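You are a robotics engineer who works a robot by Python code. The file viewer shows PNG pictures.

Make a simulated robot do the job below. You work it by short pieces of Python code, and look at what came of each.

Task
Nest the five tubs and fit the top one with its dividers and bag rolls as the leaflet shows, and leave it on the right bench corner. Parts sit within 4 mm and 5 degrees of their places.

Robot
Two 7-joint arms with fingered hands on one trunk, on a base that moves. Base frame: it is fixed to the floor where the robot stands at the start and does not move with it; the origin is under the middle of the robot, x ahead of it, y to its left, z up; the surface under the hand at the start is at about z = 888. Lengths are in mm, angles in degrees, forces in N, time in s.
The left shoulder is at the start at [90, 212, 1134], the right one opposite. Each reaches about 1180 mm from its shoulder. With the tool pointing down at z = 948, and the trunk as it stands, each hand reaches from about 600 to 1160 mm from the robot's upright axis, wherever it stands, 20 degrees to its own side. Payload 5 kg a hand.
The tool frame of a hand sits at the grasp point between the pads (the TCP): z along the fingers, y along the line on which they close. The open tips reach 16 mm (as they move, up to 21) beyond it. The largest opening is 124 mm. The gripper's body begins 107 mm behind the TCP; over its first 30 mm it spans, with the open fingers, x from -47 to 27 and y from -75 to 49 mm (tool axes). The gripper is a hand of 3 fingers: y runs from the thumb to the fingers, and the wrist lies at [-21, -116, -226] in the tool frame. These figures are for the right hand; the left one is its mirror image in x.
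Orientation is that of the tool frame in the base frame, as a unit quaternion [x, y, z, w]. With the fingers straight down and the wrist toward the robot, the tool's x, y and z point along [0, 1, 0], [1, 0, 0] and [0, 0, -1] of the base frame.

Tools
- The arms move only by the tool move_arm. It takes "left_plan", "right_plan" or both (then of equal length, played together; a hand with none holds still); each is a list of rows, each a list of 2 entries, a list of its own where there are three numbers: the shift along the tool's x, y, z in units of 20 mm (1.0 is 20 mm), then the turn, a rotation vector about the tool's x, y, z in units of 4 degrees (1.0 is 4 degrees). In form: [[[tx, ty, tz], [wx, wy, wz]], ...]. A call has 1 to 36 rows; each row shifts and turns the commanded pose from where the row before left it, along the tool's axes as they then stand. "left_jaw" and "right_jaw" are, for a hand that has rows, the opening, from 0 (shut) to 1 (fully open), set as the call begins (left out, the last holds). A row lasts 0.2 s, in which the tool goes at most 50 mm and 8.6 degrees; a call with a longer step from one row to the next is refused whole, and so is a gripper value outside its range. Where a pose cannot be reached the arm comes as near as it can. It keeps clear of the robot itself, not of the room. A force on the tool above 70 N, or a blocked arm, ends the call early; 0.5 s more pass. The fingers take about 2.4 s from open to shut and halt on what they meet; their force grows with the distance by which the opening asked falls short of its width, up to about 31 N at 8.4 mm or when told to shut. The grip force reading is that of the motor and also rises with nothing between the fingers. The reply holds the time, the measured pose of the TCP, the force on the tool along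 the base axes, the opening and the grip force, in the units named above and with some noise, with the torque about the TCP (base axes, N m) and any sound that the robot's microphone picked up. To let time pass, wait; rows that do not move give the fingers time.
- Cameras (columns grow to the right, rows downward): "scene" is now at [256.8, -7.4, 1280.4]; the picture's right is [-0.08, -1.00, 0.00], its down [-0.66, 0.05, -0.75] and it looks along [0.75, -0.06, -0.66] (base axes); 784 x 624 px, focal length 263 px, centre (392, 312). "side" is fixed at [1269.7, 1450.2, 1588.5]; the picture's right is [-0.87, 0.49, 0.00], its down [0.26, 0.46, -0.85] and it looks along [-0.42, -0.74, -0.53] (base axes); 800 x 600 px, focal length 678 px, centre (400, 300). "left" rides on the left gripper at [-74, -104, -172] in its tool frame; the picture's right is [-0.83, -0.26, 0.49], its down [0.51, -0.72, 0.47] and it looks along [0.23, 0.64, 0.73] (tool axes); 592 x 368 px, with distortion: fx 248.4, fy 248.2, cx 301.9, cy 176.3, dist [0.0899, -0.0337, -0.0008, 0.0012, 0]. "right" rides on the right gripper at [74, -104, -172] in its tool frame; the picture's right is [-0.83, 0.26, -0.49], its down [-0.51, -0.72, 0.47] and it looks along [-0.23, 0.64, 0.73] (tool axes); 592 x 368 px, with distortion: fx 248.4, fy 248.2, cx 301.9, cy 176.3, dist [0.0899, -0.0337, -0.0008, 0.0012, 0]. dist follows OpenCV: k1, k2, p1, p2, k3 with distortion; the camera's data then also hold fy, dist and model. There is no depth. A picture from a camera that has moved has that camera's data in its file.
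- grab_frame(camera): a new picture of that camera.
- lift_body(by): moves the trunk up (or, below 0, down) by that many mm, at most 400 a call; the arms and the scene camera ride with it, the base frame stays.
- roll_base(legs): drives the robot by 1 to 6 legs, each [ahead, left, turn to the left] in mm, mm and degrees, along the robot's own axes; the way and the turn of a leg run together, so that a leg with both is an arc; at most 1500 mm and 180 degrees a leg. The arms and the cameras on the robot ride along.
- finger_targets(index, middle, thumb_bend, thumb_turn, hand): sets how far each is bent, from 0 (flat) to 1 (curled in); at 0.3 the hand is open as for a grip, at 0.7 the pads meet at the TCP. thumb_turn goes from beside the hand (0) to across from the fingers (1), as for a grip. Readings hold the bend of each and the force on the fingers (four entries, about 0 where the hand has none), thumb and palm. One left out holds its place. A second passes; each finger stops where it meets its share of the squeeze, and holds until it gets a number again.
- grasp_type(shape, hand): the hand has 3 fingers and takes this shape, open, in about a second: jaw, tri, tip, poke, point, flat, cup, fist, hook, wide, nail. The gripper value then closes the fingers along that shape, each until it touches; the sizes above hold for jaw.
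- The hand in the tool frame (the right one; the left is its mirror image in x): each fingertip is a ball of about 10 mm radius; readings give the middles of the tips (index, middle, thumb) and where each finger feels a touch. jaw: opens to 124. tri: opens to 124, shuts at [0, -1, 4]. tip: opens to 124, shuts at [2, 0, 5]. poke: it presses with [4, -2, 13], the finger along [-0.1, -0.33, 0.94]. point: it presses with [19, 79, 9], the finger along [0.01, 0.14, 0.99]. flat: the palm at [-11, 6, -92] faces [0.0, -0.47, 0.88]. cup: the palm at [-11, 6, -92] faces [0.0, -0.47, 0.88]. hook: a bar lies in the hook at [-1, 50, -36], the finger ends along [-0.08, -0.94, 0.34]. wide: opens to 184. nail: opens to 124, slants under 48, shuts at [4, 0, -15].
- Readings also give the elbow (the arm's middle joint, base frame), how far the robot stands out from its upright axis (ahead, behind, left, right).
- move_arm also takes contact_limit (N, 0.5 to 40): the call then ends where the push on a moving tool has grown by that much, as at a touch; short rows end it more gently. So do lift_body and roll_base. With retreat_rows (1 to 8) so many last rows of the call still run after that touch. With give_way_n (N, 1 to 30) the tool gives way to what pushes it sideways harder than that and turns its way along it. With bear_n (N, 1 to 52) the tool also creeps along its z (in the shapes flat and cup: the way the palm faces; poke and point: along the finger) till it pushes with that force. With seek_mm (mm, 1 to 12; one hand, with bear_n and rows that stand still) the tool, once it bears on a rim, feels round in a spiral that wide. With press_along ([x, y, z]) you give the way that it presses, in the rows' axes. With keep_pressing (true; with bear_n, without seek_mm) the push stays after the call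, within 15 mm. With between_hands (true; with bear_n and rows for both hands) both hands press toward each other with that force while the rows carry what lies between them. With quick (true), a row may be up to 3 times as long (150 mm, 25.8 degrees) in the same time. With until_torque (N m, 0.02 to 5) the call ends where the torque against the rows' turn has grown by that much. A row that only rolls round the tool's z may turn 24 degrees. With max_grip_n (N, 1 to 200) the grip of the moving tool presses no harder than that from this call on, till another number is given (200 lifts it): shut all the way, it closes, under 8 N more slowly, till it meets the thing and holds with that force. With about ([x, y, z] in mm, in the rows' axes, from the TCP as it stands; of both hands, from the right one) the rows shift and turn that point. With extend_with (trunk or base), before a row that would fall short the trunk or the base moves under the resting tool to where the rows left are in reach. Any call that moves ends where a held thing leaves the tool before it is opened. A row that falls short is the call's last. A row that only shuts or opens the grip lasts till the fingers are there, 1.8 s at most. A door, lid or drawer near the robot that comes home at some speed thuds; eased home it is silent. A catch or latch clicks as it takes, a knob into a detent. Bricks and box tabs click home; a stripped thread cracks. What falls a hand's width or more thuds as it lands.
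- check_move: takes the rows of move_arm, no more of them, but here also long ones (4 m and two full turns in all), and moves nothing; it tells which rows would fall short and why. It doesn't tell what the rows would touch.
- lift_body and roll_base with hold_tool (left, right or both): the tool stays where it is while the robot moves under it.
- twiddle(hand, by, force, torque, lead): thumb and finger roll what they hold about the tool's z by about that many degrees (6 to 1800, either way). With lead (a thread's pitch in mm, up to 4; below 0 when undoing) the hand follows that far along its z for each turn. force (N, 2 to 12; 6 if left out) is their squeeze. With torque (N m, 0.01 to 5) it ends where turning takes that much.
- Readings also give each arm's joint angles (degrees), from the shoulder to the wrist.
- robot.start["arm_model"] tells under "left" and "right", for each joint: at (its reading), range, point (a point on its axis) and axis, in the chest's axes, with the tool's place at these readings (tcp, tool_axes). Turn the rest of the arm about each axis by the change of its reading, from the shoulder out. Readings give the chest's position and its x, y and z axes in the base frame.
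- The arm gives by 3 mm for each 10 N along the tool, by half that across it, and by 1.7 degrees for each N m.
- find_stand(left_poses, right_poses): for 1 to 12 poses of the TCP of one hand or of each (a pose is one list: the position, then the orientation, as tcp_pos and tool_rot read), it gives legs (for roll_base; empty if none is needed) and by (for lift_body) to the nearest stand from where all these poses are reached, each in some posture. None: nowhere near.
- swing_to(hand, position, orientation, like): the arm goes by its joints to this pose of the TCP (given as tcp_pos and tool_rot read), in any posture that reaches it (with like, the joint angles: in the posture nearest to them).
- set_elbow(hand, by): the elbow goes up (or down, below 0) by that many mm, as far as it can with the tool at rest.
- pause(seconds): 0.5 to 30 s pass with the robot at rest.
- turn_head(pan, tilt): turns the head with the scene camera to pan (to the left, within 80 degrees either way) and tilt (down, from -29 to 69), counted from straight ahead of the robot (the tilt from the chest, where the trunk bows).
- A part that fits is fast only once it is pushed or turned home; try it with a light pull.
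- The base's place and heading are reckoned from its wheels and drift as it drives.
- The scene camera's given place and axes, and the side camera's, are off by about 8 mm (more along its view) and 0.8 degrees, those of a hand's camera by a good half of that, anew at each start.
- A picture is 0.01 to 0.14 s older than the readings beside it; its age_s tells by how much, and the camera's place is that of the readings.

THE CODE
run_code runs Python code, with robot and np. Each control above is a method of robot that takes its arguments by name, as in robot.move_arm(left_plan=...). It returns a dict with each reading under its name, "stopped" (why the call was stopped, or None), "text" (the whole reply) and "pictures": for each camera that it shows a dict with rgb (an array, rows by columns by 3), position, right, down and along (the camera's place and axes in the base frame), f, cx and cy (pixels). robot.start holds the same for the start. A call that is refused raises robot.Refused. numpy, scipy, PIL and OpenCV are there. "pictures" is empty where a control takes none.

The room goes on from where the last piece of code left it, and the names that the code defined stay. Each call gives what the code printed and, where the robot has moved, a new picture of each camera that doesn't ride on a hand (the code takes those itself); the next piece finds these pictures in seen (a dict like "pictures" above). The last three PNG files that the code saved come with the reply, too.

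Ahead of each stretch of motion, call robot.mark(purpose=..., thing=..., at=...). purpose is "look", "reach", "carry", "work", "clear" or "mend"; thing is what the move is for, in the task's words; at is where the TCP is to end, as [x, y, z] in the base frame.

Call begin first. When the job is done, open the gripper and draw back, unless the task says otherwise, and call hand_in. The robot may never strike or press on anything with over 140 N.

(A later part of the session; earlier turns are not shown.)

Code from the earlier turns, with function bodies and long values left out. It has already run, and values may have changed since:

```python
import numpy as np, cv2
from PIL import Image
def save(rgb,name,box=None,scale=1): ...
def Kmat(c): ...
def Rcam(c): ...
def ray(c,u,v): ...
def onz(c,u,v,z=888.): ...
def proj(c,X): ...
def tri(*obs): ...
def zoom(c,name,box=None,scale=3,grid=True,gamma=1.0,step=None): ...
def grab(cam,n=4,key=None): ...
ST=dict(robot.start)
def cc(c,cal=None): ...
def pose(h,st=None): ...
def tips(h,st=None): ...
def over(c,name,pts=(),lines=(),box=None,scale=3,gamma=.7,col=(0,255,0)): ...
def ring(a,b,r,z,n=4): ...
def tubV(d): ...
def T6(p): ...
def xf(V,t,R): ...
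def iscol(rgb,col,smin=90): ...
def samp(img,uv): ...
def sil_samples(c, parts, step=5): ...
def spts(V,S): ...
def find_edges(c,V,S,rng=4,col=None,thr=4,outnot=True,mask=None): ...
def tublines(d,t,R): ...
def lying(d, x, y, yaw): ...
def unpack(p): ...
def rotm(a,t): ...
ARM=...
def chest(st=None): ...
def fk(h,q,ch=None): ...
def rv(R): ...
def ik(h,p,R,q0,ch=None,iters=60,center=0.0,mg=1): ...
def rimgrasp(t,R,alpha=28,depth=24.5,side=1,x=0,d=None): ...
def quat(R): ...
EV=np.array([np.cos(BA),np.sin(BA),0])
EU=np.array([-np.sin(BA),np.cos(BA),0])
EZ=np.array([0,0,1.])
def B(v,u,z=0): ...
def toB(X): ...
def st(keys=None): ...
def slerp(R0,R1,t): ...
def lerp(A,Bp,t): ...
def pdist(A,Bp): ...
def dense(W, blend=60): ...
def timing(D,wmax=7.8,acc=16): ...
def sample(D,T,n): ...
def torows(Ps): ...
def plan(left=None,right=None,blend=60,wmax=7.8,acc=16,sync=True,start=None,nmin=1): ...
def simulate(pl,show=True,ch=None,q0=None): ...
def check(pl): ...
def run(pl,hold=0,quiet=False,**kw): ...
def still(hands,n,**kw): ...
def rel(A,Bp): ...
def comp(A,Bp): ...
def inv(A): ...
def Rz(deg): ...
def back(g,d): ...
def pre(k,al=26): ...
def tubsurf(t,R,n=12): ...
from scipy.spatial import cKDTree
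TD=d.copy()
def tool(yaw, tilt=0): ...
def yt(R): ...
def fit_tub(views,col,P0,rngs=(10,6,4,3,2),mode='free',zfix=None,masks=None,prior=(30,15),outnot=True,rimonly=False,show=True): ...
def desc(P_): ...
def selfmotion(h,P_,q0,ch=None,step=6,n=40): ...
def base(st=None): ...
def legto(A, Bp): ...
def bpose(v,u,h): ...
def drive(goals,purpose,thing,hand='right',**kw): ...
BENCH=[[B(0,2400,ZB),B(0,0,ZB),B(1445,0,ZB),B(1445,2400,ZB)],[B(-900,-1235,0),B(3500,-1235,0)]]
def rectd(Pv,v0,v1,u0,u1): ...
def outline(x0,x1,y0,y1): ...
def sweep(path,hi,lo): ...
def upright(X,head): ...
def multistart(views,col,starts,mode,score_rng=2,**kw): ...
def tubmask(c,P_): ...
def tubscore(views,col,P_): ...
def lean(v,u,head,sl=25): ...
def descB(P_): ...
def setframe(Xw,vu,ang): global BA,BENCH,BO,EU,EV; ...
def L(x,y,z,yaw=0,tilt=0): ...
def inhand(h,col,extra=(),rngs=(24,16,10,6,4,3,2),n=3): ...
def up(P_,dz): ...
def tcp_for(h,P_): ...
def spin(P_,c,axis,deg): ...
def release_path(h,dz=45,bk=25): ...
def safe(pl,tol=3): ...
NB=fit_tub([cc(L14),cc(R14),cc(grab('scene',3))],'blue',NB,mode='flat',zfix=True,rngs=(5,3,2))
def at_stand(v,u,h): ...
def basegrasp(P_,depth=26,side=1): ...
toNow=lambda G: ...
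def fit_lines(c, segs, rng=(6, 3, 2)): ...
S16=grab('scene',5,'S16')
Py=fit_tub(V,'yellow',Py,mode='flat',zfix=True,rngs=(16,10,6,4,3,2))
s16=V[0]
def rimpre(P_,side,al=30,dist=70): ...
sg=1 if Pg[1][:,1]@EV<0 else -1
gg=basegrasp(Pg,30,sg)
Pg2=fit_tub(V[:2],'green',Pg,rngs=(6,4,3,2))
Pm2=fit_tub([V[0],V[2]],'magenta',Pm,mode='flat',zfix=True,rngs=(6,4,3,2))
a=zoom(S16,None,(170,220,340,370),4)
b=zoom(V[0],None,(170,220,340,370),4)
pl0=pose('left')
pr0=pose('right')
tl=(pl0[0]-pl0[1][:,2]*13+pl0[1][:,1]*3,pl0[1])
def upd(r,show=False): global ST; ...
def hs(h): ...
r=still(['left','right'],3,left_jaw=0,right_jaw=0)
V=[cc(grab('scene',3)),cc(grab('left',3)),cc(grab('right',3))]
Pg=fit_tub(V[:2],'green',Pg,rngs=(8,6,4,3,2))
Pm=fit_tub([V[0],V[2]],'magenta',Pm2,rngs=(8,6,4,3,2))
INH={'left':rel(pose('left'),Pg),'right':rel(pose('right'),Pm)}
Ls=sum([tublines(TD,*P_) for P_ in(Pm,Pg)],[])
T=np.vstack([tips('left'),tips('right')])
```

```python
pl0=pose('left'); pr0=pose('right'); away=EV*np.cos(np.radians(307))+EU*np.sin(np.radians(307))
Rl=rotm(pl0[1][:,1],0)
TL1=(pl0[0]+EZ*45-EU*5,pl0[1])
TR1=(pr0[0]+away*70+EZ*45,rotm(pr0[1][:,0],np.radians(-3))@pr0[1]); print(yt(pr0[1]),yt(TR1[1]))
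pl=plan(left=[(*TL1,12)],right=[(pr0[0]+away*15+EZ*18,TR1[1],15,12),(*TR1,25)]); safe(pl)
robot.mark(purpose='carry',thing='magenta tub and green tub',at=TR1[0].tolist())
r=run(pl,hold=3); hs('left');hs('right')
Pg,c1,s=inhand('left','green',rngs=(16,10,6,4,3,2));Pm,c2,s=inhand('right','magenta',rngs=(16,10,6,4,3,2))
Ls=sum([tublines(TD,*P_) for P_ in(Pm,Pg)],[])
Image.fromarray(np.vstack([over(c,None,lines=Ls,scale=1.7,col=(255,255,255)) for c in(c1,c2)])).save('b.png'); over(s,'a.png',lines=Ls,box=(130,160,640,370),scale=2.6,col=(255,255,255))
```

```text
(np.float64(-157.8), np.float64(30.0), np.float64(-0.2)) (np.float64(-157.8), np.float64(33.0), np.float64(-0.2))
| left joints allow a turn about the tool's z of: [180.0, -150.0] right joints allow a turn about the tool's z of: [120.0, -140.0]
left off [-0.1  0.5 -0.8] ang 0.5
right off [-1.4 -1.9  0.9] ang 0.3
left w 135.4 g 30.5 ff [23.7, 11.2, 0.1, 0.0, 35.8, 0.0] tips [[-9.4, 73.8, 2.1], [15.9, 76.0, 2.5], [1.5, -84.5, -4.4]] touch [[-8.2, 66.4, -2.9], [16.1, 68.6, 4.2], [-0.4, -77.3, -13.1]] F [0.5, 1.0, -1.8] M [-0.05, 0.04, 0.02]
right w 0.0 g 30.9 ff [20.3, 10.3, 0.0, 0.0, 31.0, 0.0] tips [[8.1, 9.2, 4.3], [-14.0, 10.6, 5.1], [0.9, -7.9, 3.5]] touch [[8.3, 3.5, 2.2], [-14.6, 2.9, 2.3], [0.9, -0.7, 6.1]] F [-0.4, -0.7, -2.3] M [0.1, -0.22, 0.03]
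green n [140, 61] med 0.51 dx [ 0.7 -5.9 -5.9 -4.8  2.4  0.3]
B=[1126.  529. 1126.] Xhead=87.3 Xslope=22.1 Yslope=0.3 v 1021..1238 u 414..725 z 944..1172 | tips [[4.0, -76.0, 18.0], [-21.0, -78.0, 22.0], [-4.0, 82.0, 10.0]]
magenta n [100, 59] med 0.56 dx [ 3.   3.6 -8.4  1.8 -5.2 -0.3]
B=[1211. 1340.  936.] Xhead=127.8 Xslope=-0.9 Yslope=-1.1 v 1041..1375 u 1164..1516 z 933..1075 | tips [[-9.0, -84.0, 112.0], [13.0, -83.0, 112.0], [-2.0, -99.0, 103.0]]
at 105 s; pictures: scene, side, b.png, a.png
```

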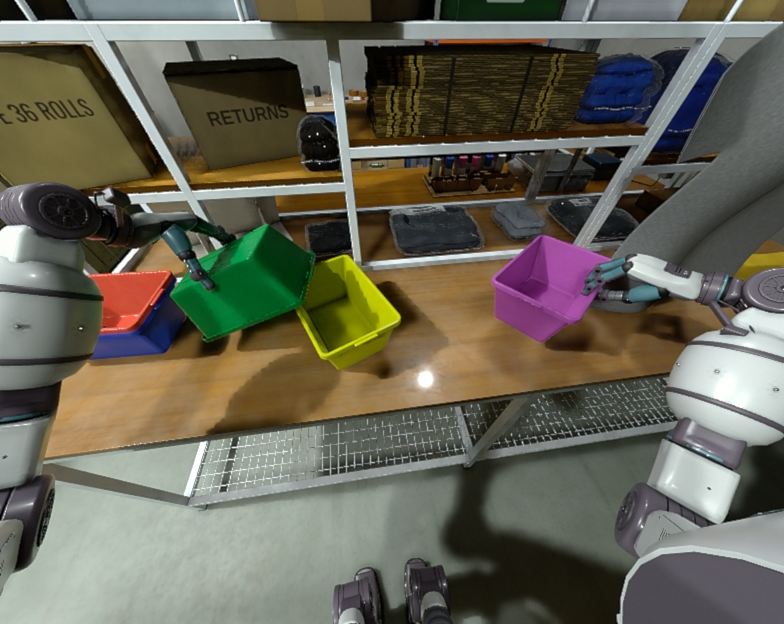

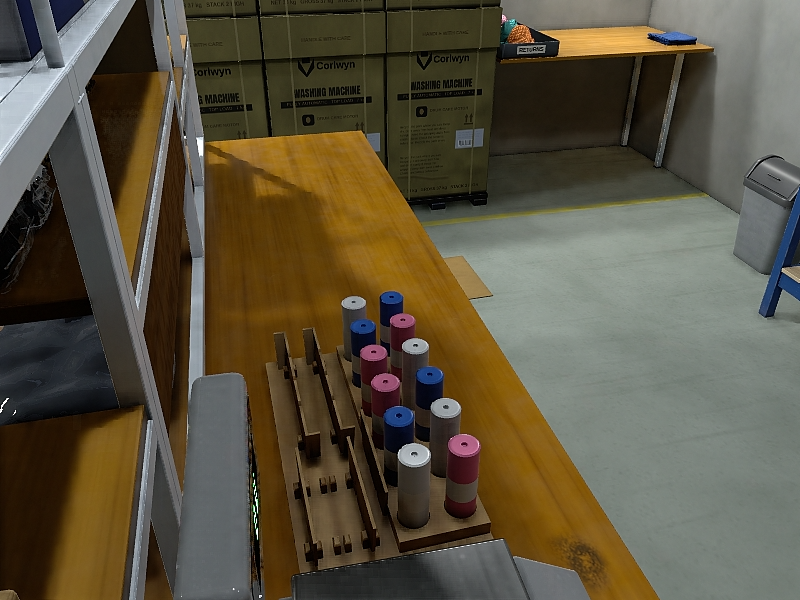

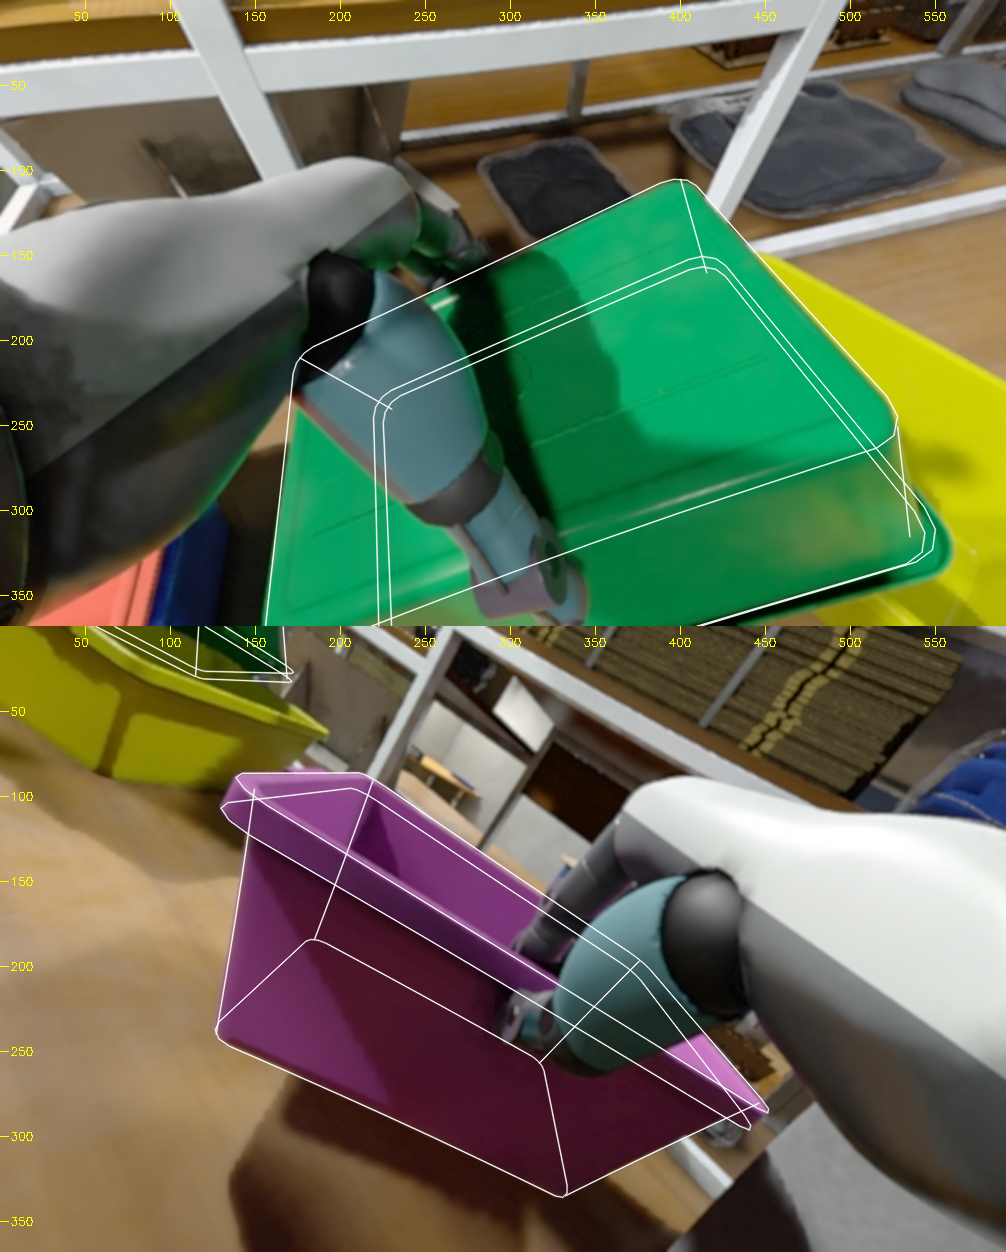

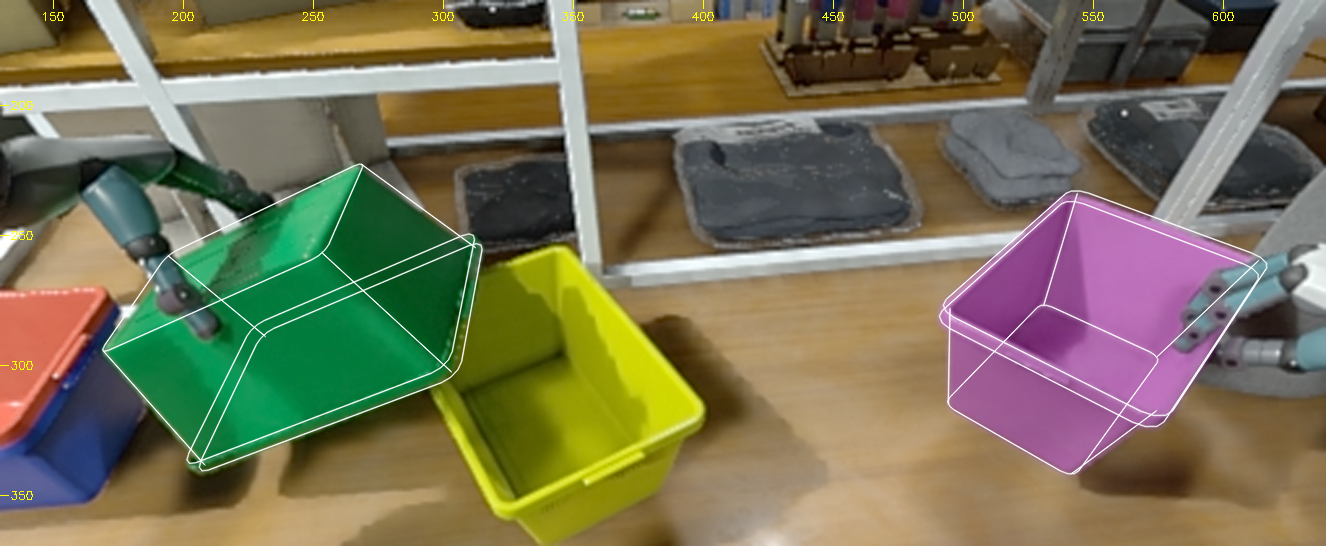

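```python
def margin(h,q): rg=ARM[h]['rg']; return np.minimum(q-rg[:,0],rg[:,1]-q)
INH0=(np.array([0,0,-17.]),INH['left'][1])
ING=INH['left']; sdG=1 if ING[1][1,1]>0 else -1   # tub side under the left fingers
print(ING[0],np.degrees(rv(ING[1])),sdG)
res_=[]
for psi in(-30,-45,-60,-75):
  for tau in(85,100,115):
    for (x,y,z) in[(600,250,1170),(600,330,1200),(650,200,1170),(560,200,1200)]:
        Tl=L(x,y,z,psi,tau); Rt=Tl[1]@np.diag([sdG,sdG,1.]); Pt=(Tl[0]+Tl[1][:,2]*-17,Rt)
        Gr=rimgrasp(*Pt,alpha=28,side=sdG)
        ql,el,_=ik('left',*Tl,ST['left_joint angles'],center=.15,iters=50); qr,er,_=ik('right',*Gr,[70,30,-50,110,40,-90,60],center=.15,iters=50)
        Jl=xf(fk('left',ql)[2],*inv(base()));Jr=xf(fk('right',qr)[2],*inv(base()))
        res_.append((psi,tau,x,y,z,round(el),round(er),margin('left',ql).min().round(),margin('right',qr).min().round(),Jl[3].round().tolist(),Jl[5].round().tolist(),Jr[3].round().tolist(),Jr[5].round().tolist(),qr.round().tolist()))
for r_ in res_:
    if r_[5]<2 and r_[6]<2 and min(r_[7],r_[8])>8: print(*r_)
```

```text
1.4 -177.8] -1
-30 85 600 250 1170 0 0 19.0 10.0 [27.0, 614.0, 1077.0] [407.0, 386.0, 1074.0] [512.0, -210.0, 1368.0] [820.0, 98.0, 1449.0] [108.0, 4.0, -78.0, 54.0, 115.0, -105.0, 87.0]
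-30 85 560 200 1200 0 0 10.0 12.0 [-7.0, 550.0, 1002.0] [367.0, 336.0, 1104.0] [505.0, -286.0, 1385.0] [780.0, 48.0, 1479.0] [110.0, 13.0, -79.0, 68.0, 121.0, -103.0, 92.0]
-30 100 600 250 1170 0 0 26.0 14.0 [44.0, 576.0, 1027.0] [436.0, 369.0, 1017.0] [506.0, -221.0, 1421.0] [750.0, 139.0, 1509.0] [114.0, 5.0, -83.0, 65.0, 110.0, -101.0, 93.0]
-30 100 600 330 1200 0 0 21.0 12.0 [106.0, 215.0, 867.0] [436.0, 450.0, 1047.0] [497.0, -130.0, 1436.0] [750.0, 219.0, 1539.0] [116.0, -5.0, -80.0, 52.0, 109.0, -103.0, 92.0]
-30 100 650 200 1170 0 0 31.0 12.0 [97.0, 529.0, 986.0] [486.0, 319.0, 1017.0] [506.0, -231.0, 1420.0] [800.0, 89.0, 1509.0] [114.0, 7.0, -83.0, 58.0, 109.0, -103.0, 85.0]
-30 100 560 200 1200 0 0 17.0 15.0 [15.0, 538.0, 989.0] [396.0, 319.0, 1047.0] [495.0, -287.0, 1445.0] [710.0, 89.0, 1539.0] [117.0, 13.0, -84.0, 77.0, 115.0, -100.0, 98.0]
-30 115 600 250 1170 0 0 35.0 17.0 [69.0, 522.0, 975.0] [476.0, 346.0, 970.0] [494.0, -215.0, 1475.0] [669.0, 186.0, 1545.0] [121.0, 5.0, -87.0, 75.0, 104.0, -98.0, 101.0]
-30 115 600 330 1200 0 0 36.0 15.0 [55.0, 564.0, 1015.0] [476.0, 426.0, 1000.0] [483.0, -127.0, 1487.0] [669.0, 266.0, 1575.0] [123.0, -6.0, -86.0, 62.0, 104.0, -100.0, 99.0]
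-30 115 650 200 1170 0 0 40.0 16.0 [123.0, 479.0, 952.0] [526.0, 296.0, 970.0] [495.0, -239.0, 1467.0] [719.0, 136.0, 1545.0] [120.0, 8.0, -87.0, 70.0, 103.0, -99.0, 94.0]
-30 115 560 200 1200 0 0 26.0 17.0 [43.0, 495.0, 953.0] [436.0, 296.0, 1000.0] [480.0, -276.0, 1505.0] [629.0, 136.0, 1575.0] [125.0, 12.0, -88.0, 85.0, 109.0, -98.0, 105.0]
-45 85 600 250 1170 0 0 26.0 17.0 [80.0, 294.0, 871.0] [449.0, 431.0, 1074.0] [506.0, -289.0, 1337.0] [774.0, 46.0, 1449.0] [104.0, 13.0, -73.0, 71.0, 112.0, -98.0, 107.0]
-45 85 600 330 1200 0 0 30.0 16.0 [117.0, 320.0, 881.0] [449.0, 511.0, 1104.0] [513.0, -211.0, 1358.0] [774.0, 126.0, 1479.0] [106.0, 4.0, -71.0, 62.0, 111.0, -99.0, 109.0]
-45 85 650 200 1170 0 0 30.0 14.0 [114.0, 290.0, 875.0] [499.0, 381.0, 1074.0] [505.0, -295.0, 1347.0] [824.0, -4.0, 1449.0] [105.0, 14.0, -74.0, 63.0, 112.0, -101.0, 99.0]
-45 85 560 200 1200 0 0 17.0 18.0 [41.0, 304.0, 870.0] [409.0, 381.0, 1104.0] [491.0, -353.0, 1353.0] [734.0, -4.0, 1479.0] [105.0, 21.0, -73.0, 82.0, 117.0, -97.0, 111.0]
-45 100 600 250 1170 0 0 20.0 18.0 [106.0, 209.0, 867.0] [472.0, 408.0, 1017.0] [504.0, -273.0, 1410.0] [716.0, 104.0, 1509.0] [113.0, 12.0, -80.0, 76.0, 109.0, -97.0, 113.0]
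-45 100 600 330 1200 0 0 24.0 17.0 [148.0, 239.0, 876.0] [472.0, 488.0, 1047.0] [504.0, -190.0, 1429.0] [716.0, 184.0, 1539.0] [115.0, 2.0, -79.0, 66.0, 109.0, -98.0, 113.0]
-45 100 650 200 1170 0 0 20.0 16.0 [135.0, 198.0, 873.0] [522.0, 358.0, 1017.0] [502.0, -288.0, 1409.0] [766.0, 54.0, 1509.0] [113.0, 13.0, -81.0, 70.0, 108.0, -99.0, 105.0]
-45 100 560 200 1200 0 0 20.0 18.0 [61.0, 202.0, 863.0] [432.0, 358.0, 1047.0] [487.0, -333.0, 1434.0] [676.0, 54.0, 1539.0] [116.0, 19.0, -81.0, 86.0, 113.0, -97.0, 116.0]
-45 115 600 250 1170 0 0 13.0 18.0 [137.0, 146.0, 878.0] [505.0, 375.0, 970.0] [491.0, -239.0, 1482.0] [650.0, 170.0, 1545.0] [122.0, 8.0, -88.0, 80.0, 106.0, -97.0, 118.0]
-45 115 600 330 1200 0 0 16.0 16.0 [182.0, 174.0, 887.0] [505.0, 455.0, 1000.0] [484.0, -153.0, 1496.0] [650.0, 250.0, 1575.0] [124.0, -3.0, -87.0, 68.0, 107.0, -99.0, 117.0]
-45 115 650 200 1170 0 0 12.0 17.0 [163.0, 136.0, 886.0] [555.0, 325.0, 970.0] [492.0, -264.0, 1471.0] [700.0, 120.0, 1545.0] [121.0, 11.0, -88.0, 76.0, 104.0, -98.0, 111.0]
-45 115 560 200 1200 0 0 12.0 18.0 [87.0, 133.0, 872.0] [465.0, 325.0, 1000.0] [474.0, -297.0, 1511.0] [610.0, 120.0, 1575.0] [126.0, 15.0, -88.0, 90.0, 110.0, -97.0, 121.0]
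-60 85 600 250 1170 0 0 32.0 22.0 [137.0, 302.0, 881.0] [501.0, 464.0, 1074.0] [492.0, -345.0, 1302.0] [715.0, 8.0, 1449.0] [99.0, 20.0, -67.0, 86.0, 107.0, -93.0, 128.0]
-60 85 600 330 1200 0 0 35.0 23.0 [170.0, 334.0, 898.0] [501.0, 544.0, 1104.0] [509.0, -272.0, 1325.0] [715.0, 88.0, 1479.0] [102.0, 11.0, -67.0, 79.0, 106.0, -92.0, 130.0]
-60 85 650 200 1170 0 0 31.0 20.0 [169.0, 290.0, 887.0] [551.0, 414.0, 1074.0] [488.0, -359.0, 1311.0] [765.0, -42.0, 1449.0] [100.0, 22.0, -67.0, 78.0, 108.0, -95.0, 120.0]
-60 85 560 200 1200 0 0 25.0 23.0 [101.0, 297.0, 874.0] [461.0, 414.0, 1104.0] [472.0, -403.0, 1323.0] [675.0, -42.0, 1479.0] [101.0, 28.0, -67.0, 95.0, 112.0, -92.0, 131.0]
-60 100 600 250 1170 0 0 23.0 21.0 [151.0, 229.0, 877.0] [517.0, 436.0, 1017.0] [498.0, -313.0, 1401.0] [674.0, 79.0, 1509.0] [112.0, 17.0, -78.0, 86.0, 107.0, -94.0, 132.0]
-60 100 600 330 1200 0 0 26.0 20.0 [191.0, 261.0, 890.0] [517.0, 516.0, 1047.0] [505.0, -234.0, 1423.0] [674.0, 159.0, 1539.0] [114.0, 7.0, -78.0, 77.0, 107.0, -95.0, 133.0]
-60 100 650 200 1170 0 0 22.0 19.0 [180.0, 217.0, 884.0] [567.0, 386.0, 1017.0] [494.0, -333.0, 1397.0] [724.0, 29.0, 1509.0] [111.0, 19.0, -78.0, 80.0, 106.0, -96.0, 125.0]
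-60 100 560 200 1200 0 0 22.0 22.0 [109.0, 218.0, 868.0] [477.0, 386.0, 1047.0] [477.0, -370.0, 1427.0] [634.0, 29.0, 1539.0] [115.0, 24.0, -79.0, 95.0, 112.0, -93.0, 135.0]
-60 115 600 250 1170 0 0 15.0 19.0 [171.0, 167.0, 884.0] [541.0, 395.0, 970.0] [487.0, -257.0, 1490.0] [627.0, 160.0, 1545.0] [123.0, 10.0, -89.0, 85.0, 107.0, -96.0, 136.0]
-60 115 600 330 1200 0 0 18.0 17.0 [214.0, 194.0, 897.0] [541.0, 475.0, 1000.0] [483.0, -173.0, 1505.0] [627.0, 240.0, 1575.0] [125.0, -0.0, -88.0, 73.0, 108.0, -98.0, 135.0]
-60 115 650 200 1170 0 0 14.0 18.0 [197.0, 156.0, 894.0] [591.0, 345.0, 970.0] [486.0, -285.0, 1480.0] [677.0, 110.0, 1545.0] [122.0, 13.0, -89.0, 81.0, 106.0, -97.0, 129.0]
-60 115 560 200 1200 0 0 14.0 20.0 [122.0, 152.0, 874.0] [501.0, 345.0, 1000.0] [466.0, -313.0, 1521.0] [587.0, 110.0, 1575.0] [128.0, 17.0, -89.0, 94.0, 112.0, -95.0, 138.0]
-75 85 600 250 1170 0 0 33.0 24.0 [187.0, 318.0, 899.0] [560.0, 482.0, 1074.0] [476.0, -380.0, 1270.0] [648.0, -13.0, 1449.0] [94.0, 24.0, -62.0, 99.0, 99.0, -89.0, 148.0]
-75 85 600 330 1200 0 0 28.0 20.0 [215.0, 353.0, 920.0] [560.0, 562.0, 1104.0] [500.0, -308.0, 1294.0] [648.0, 67.0, 1479.0] [97.0, 15.0, -63.0, 93.0, 98.0, -89.0, 152.0]
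-75 85 650 200 1170 0 0 32.0 24.0 [221.0, 301.0, 908.0] [610.0, 432.0, 1074.0] [469.0, -400.0, 1275.0] [698.0, -63.0, 1449.0] [94.0, 27.0, -61.0, 92.0, 101.0, -91.0, 140.0]
-75 85 560 200 1200 0 0 32.0 21.0 [156.0, 303.0, 886.0] [520.0, 432.0, 1104.0] [453.0, -438.0, 1300.0] [608.0, -63.0, 1479.0] [98.0, 32.0, -63.0, 106.0, 105.0, -88.0, 151.0]
-75 100 600 250 1170 0 0 25.0 20.0 [195.0, 248.0, 891.0] [568.0, 451.0, 1017.0] [492.0, -341.0, 1393.0] [627.0, 65.0, 1509.0] [111.0, 20.0, -77.0, 95.0, 104.0, -91.0, 152.0]
-75 100 600 330 1200 0 0 28.0 18.0 [230.0, 280.0, 909.0] [568.0, 531.0, 1047.0] [504.0, -263.0, 1419.0] [627.0, 145.0, 1539.0] [114.0, 10.0, -77.0, 87.0, 104.0, -92.0, 154.0]
-75 100 650 200 1170 0 0 24.0 22.0 [224.0, 234.0, 902.0] [618.0, 401.0, 1017.0] [485.0, -365.0, 1388.0] [677.0, 15.0, 1509.0] [110.0, 23.0, -76.0, 90.0, 103.0, -93.0, 144.0]
-75 100 560 200 1200 0 0 23.0 18.0 [156.0, 230.0, 878.0] [528.0, 401.0, 1047.0] [467.0, -396.0, 1427.0] [587.0, 15.0, 1539.0] [116.0, 27.0, -78.0, 103.0, 110.0, -90.0, 154.0]
-75 115 600 250 1170 0 0 17.0 19.0 [205.0, 182.0, 894.0] [580.0, 406.0, 970.0] [481.0, -268.0, 1503.0] [603.0, 156.0, 1545.0] [125.0, 11.0, -90.0, 89.0, 109.0, -94.0, 153.0]
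-75 115 600 330 1200 0 0 20.0 19.0 [245.0, 210.0, 911.0] [580.0, 486.0, 1000.0] [478.0, -185.0, 1519.0] [603.0, 236.0, 1575.0] [127.0, 1.0, -89.0, 78.0, 111.0, -96.0, 153.0]
-75 115 650 200 1170 0 0 16.0 19.0 [232.0, 172.0, 907.0] [630.0, 356.0, 970.0] [481.0, -298.0, 1490.0] [653.0, 106.0, 1545.0] [124.0, 15.0, -90.0, 85.0, 107.0, -96.0, 146.0]
-75 115 560 200 1200 0 0 15.0 17.0 [159.0, 165.0, 881.0] [540.0, 356.0, 1000.0] [457.0, -322.0, 1537.0] [563.0, 106.0, 1575.0] [130.0, 18.0, -91.0, 98.0, 114.0, -93.0, 155.0]
at 105 s; pictures: none, as the robot has not moved
```

```python
Py=fit_tub([s],'yellow',Py,mode='flat',zfix=True,rngs=(8,5,3,2)); print(descB(Py))
TLH=L(590,320,1195,-55,95); TRC=L(625,-190,1195,0,34)
pl0=pose('left'); pr0=pose('right')
pl=plan(left=[(L(660,315,1215)[0],slerp(pl0[1],TLH[1],.22),35,70),TLH],right=[(pr0[0]+away*90+EZ*140,slerp(pr0[1],TRC[1],.3),40,80),TRC],wmax=6.5,acc=12); qs=simulate(pl); safe(pl)
KO=cKDTree(np.vstack([tubsurf(*Py),tubsurf(*up(NB,14))])); ds=[]
for a,b,q in zip(pl['right'][1:],pl['left'][1:],qs['left']):
    A=tubsurf(*comp(a,INH['right']));G=tubsurf(*comp(b,INH['left'])); J=fk('left',q)[2]
    ds.append([cKDTree(A).query(G)[0].min(),KO.query(A)[0].min(),KO.query(G)[0].min(),toB(G)[:,0].min(),toB(A)[:,0].min(),KO.query(J[5])[0],J[5][2],J[3][2]])
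print(np.array(ds).T.round(0))
```

```text
yellow n [52] med 0.18 dx [ 5.5  5.5  0.   0.   0.  -0.6]
B=[1185.  778.  889.] Xhead=24.5 Xslope=0.0 Yslope=0.0 v 1010..1360 u 627..928 z 889..1024
left 19 rows err [0. 0.] q end [ 27.   4.  35. 107. 125. -72. -67.] margin [ 85.  27. 112.  23.  39.  33. 105.] elbow [2054. -422.  881.]
right 19 rows err [3.3 0.3] q end [ 43.  37. -20. 142.  10. -88.  40.] margin [ 74.  53. 102.   1.  76.  26. 122.] elbow [2166.  332. 1011.]
[[ 445.  441.  435.  427.  417.  403.  384.  360.  334.  310.  289.  275.  260.  240.  218.  201.  190.  184.  181.]
 [ 242.  239.  236.  235.  236.  230.  218.  202.  184.  168.  150.  130.  109.   93.   81.   73.   69.   67.   66.]
 [  28.   40.   58.   74.   83.   86.   86.   83.   79.   75.   72.   70.   69.   69.   71.   73.   76.   76.   76.]
 [1021. 1020. 1020. 1018. 1015. 1011. 1008. 1005. 1004. 1005. 1007. 1011. 1018. 1026. 1036. 1047. 1054. 1053. 1052.]
 [1043. 1047. 1054. 1062. 1072. 1080. 1084. 1083. 1077. 1067. 1058. 1049. 1041. 1033. 1026. 1021. 1017. 1014. 1013.]
 [ 271.  278.  290.  299.  300.  295.  285.  272.  256.  239.  222.  205.  189.  173.  157.  143.  132.  126.  123.]
 [1301. 1308. 1318. 1324. 1319. 1308. 1291. 1271. 1247. 1222. 1198. 1173. 1150. 1127. 1105. 1086. 1072. 1065. 1060.]
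 [1053. 1059. 1062. 1061. 1053. 1039. 1022. 1002.  981.  961.  940.  921.  904.  892.  885.  881.  881.  881.  881.]]
at 105 s; pictures: scene, side
```

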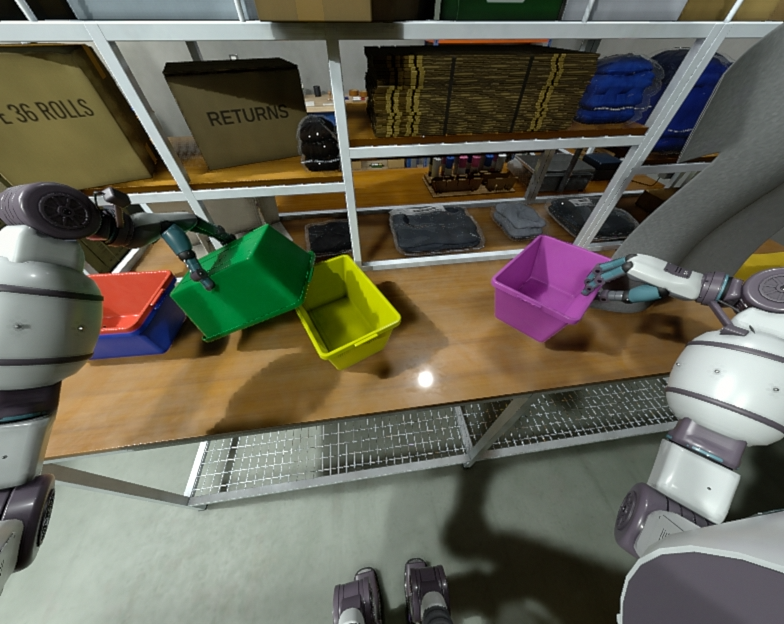

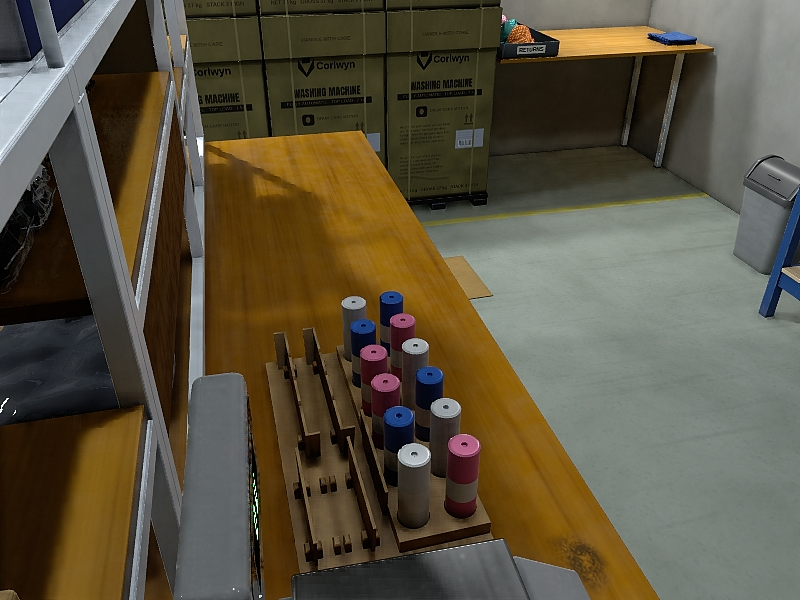

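```python
TLH=L(580,320,1220,-55,95); TRC=L(635,-190,1190,0,34)
pl=plan(left=[(L(660,315,1225)[0],slerp(pl0[1],TLH[1],.22),35,70),TLH],right=[(pr0[0]+away*70+EZ*140,slerp(pr0[1],TRC[1],.3),40,80),TRC],wmax=6.5,acc=12); safe(pl)
r=run(pl,hold=1); st(); hs('left');hs('right')
Pg,c1,s=inhand('left','green',rngs=(16,10,6,4,3,2));Pm,c2,s=inhand('right','magenta',rngs=(16,10,6,4,3,2))
Ls=sum([tublines(TD,*P_) for P_ in(Pm,Pg)],[])
Image.fromarray(np.vstack([over(c,None,lines=Ls,scale=1.7,col=(255,255,255)) for c in(c1,c2)])).save('b.png'); over(s,'a.png',lines=Ls,box=(60,120,600,370),scale=2.5,col=(255,255,255))
```

```text
| left joints allow a turn about the tool's z of: [130.0, -100.0] right joints allow a turn about the tool's z of: [100.0, -260.0]
left off [-1.  1.  2.] ang 0.5
right off [ 1.4 -1.4  2. ] ang 0.5
left: p=[1631.5, -361.8, 1222.0] F=[-0.8, 0.7, -1.4] M=[-0.15, -0.03, -0.01] w=135.3 g=30.5 ff=[24.4, 12.0, 0.0, 0.0, 39.9, 0.1] q=[22.0, 12.6, 28.6, 109.9, 133.6, -62.6, -70.4]
right: p=[1711.0, 142.9, 1192.0] F=[0.2, 0.2, -2.5] M=[-0.03, -0.19, -0.02] w=0.0 g=31.1 ff=[20.0, 11.1, 0.0, 0.0, 31.6, 0.1] q=[36.6, 11.8, -5.2, 140.7, 4.2, -89.9, 12.5]
t=109.8 base=[2275.1, -201.5, 165.2] chest=[2260.7, -199.6, 1346.8] pitch=15.4 travel=[-525.0, 39.0] out=[670.0, 260.0, 571.0, 375.0]
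left w 135.3 g 30.5 ff [24.4, 12.0, 0.0, 0.0, 39.9, 0.1] tips [[-8.7, 72.4, 2.4], [14.7, 74.8, 4.1], [-0.6, -85.5, -4.0]] touch [[-8.9, 66.2, -1.9], [15.4, 67.9, 5.0], [-1.3, -76.9, -13.2]] F [-0.8, 0.7, -1.4] M [-0.15, -0.03, -0.01]
right w 0.0 g 31.1 ff [20.0, 11.1, 0.0, 0.0, 31.6, 0.1] tips [[8.1, 9.2, 4.3], [-14.8, 9.9, 5.6], [0.9, -7.9, 3.5]] touch [[8.1, 3.0, 2.3], [-14.1, 3.6, 1.9], [1.2, -1.4, 5.6]] F [0.2, 0.2, -2.5] M [-0.03, -0.19, -0.02]
green n [142, 52] med 0.68 dx [ 1.8  2.3 -3.6  0.6 -0.3 -2.2]
B=[1269.  512. 1214.] Xhead=41.5 Xslope=0.2 Yslope=-83.6 v 1060..1364 u 426..720 z 1125..1331 | tips [[4.0, -79.0, 18.0], [-19.0, -81.0, 23.0], [-2.0, 79.0, 9.0]]
magenta n [154, 50] med 0.37 dx [-0.   0.3 -1.6 -0.3 -0.5 -0.8]
B=[1110. 1025. 1080.] Xhead=90.3 Xslope=-1.4 Yslope=-0.5 v 1005..1211 u 875..1182 z 1077..1219 | tips [[-9.0, -84.0, 112.0], [14.0, -83.0, 112.0], [-1.0, -99.0, 104.0]]
at 110 s; pictures: scene, side, b.png, a.png
```

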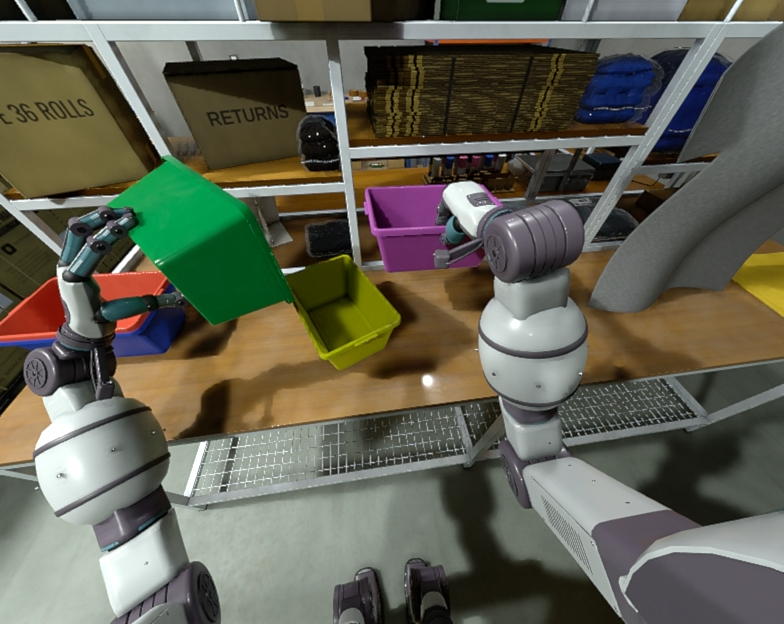

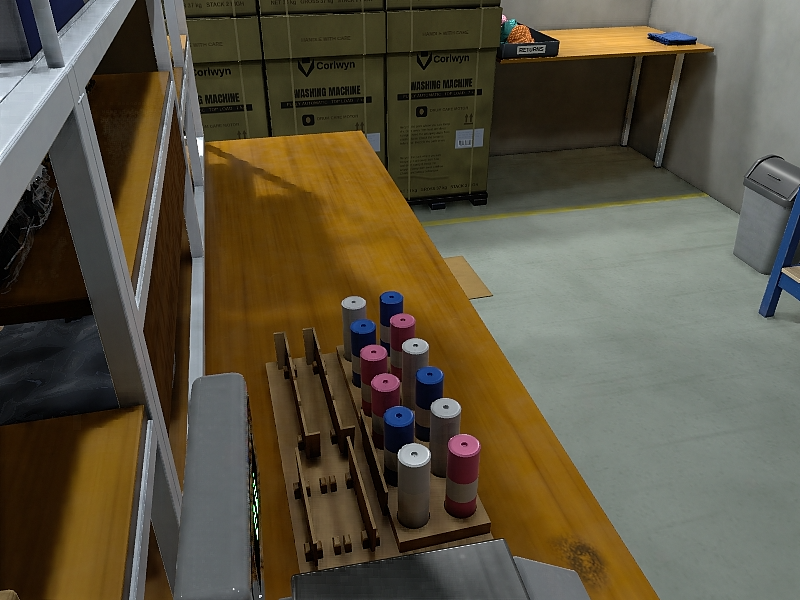

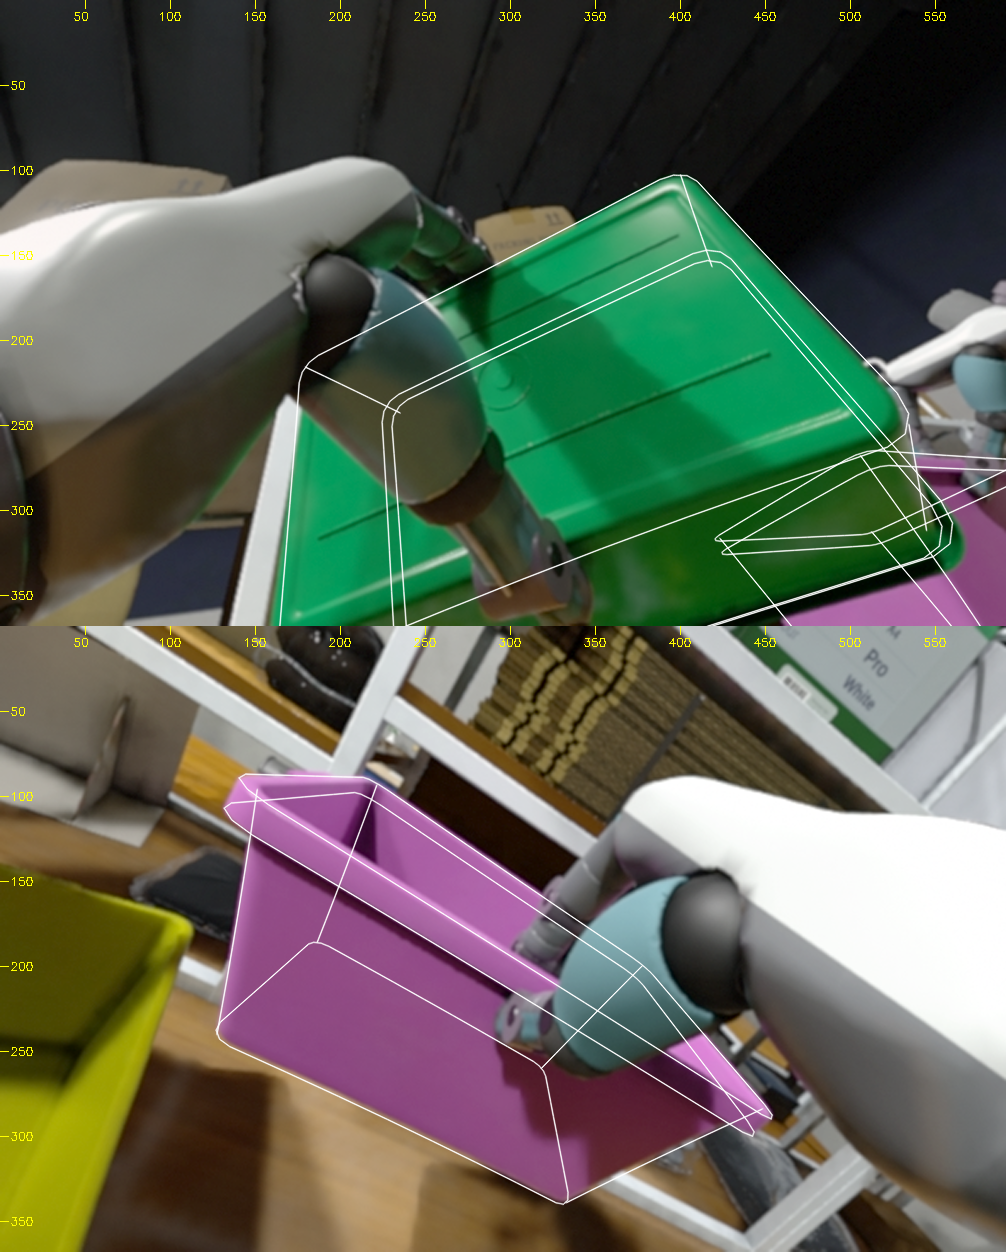

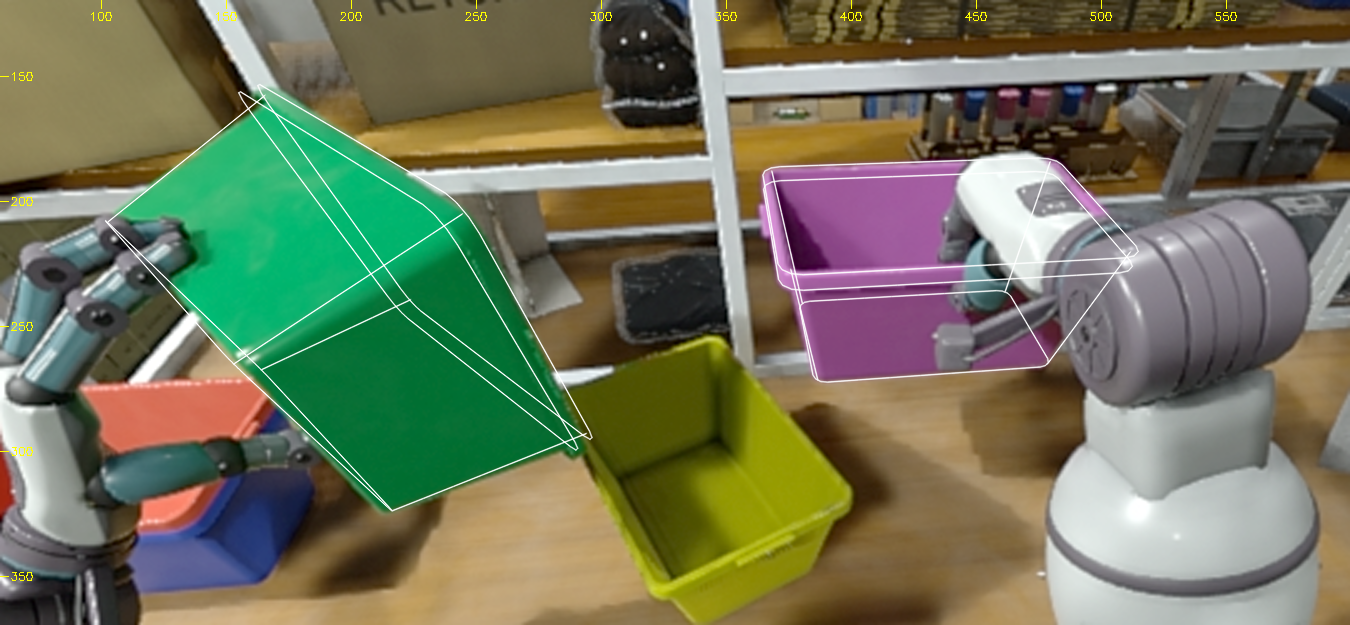

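```python
Bs,ch=at_stand(1850,170,180)
sy=1 if Py[1][:,1]@EU<0 else -1; gy=rimgrasp(*Py,alpha=30,side=sy)
for q0 in([36,12,-5,140,4,-90,12],[60,50,-40,120,20,-90,90]):
    q,e1,e2=ik('right',*gy,q0,ch,center=.1); print(rel(Bs,gy)[0],yt(rel(Bs,gy)[1]),q.round(0),round(e1,1),xf(fk('right',q,ch)[2][[3,5]],*inv(Bs)).round(0).tolist())
r=drive([bpose(1850,165,180)],'carry','magenta tub and green tub'); st(); hs('left'); print(toB(base()[0]))
V=[cc(grab('scene',4)),cc(grab('left',3)),cc(grab('right',3))]
NB=fit_tub([V[0],V[2]],'blue',NB,mode='flat',zfix=True,rngs=(12,8,5,3,2)); NR=fit_tub([V[0],V[2]],'red',up(NB,14),mode='flat',rngs=(8,5,3,2),rimonly=True); print(descB(NB),descB(NR))
Pm,c2,s=inhand('right','magenta',rngs=(10,6,4,3,2))
Ls=tublines(TD,*NB)+tublines(TD,*NR)[1:3]+tublines(TD,*Pm)
over(V[0],'a.png',lines=Ls+BENCH,box=(200,150,600,420),scale=3,col=(255,255,255)); over(V[2],'b.png',lines=Ls,scale=2,col=(255,255,255))
```

```text
[ 626.4 -522.7 1003. ] (np.float64(-65.5), np.float64(30.0), np.float64(0.0)) [ 27.   6.  12. 117. -45. -81.  39.] 0.0 [[164.0, -270.0, 884.0], [519.0, -338.0, 1140.0]]
[ 626.4 -522.7 1003. ] (np.float64(-65.5), np.float64(30.0), np.float64(0.0)) [  47.   63.  -45.  117.   -2. -109.   97.] 0.0 [[180.0, -624.0, 1146.0], [519.0, -338.0, 1140.0]]
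legs [[-11.8, 676.5, -0.2]]
[] goal [2112.6 -858.3  165. ] got [2116.8, -869.8, 167.0]
left: p=[1480.1, -1050.0, 1219.7] F=[-0.2, 0.3, -3.4] M=[-0.1, -0.03, -0.01] w=135.5 g=30.9 ff=[23.9, 12.5, 0.0, 0.1, 39.9, 0.0] q=[22.1, 12.4, 28.7, 109.7, 133.7, -62.9, -70.7]
right: p=[1541.4, -541.4, 1192.0] F=[0.7, -0.6, -2.1] M=[-0.05, -0.2, -0.05] w=0.0 g=30.9 ff=[19.9, 11.1, 0.0, 0.0, 31.3, 0.0] q=[36.7, 11.8, -5.2, 140.6, 4.2, -89.8, 12.5]
t=116.1 base=[2116.8, -869.8, 167.0] chest=[2102.1, -867.0, 1346.2] pitch=15.4 travel=[-525.0, 39.0] out=[671.0, 260.0, 573.0, 374.0]
left w 135.5 g 30.9 ff [23.9, 12.5, 0.0, 0.1, 39.9, 0.0] tips [[-8.7, 72.4, 2.4], [14.7, 74.8, 4.1], [-0.6, -85.5, -4.0]] touch [[-9.0, 65.6, -2.2], [15.5, 68.2, 5.1], [-1.5, -76.7, -13.2]] F [-0.2, 0.3, -3.4] M [-0.1, -0.03, -0.01]
[1857.   154.9    0. ]
blue n [42, 9] med 0.14 dx [-0.4  3.7  0.   0.   0.  -0.2]
red n [78, 101] med 0.19 dx [ 0.7 -2.5  1.3  0.   0.   0.1]
B=[1127.  186.  889.] Xhead=-92.2 Xslope=0.0 Yslope=0.0 v 1020..1234 u 31..342 z 889..1024 B=[1128.  184.  905.] Xhead=-92.1 Xslope=0.0 Yslope=0.0 v 1021..1235 u 28..340 z 905..1039
magenta n [151, 47] med 0.47 dx [ 1.1 -1.2 -1.  -0.5  0.3  0.1]
B=[1124.  315. 1079.] Xhead=92.4 Xslope=-2.0 Yslope=-0.4 v 1015..1231 u 164..476 z 1075..1219 | tips [[-8.0, -83.0, 114.0], [15.0, -82.0, 114.0], [-1.0, -98.0, 105.0]]
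at 116 s; pictures: scene, side, a.png, b.png
```

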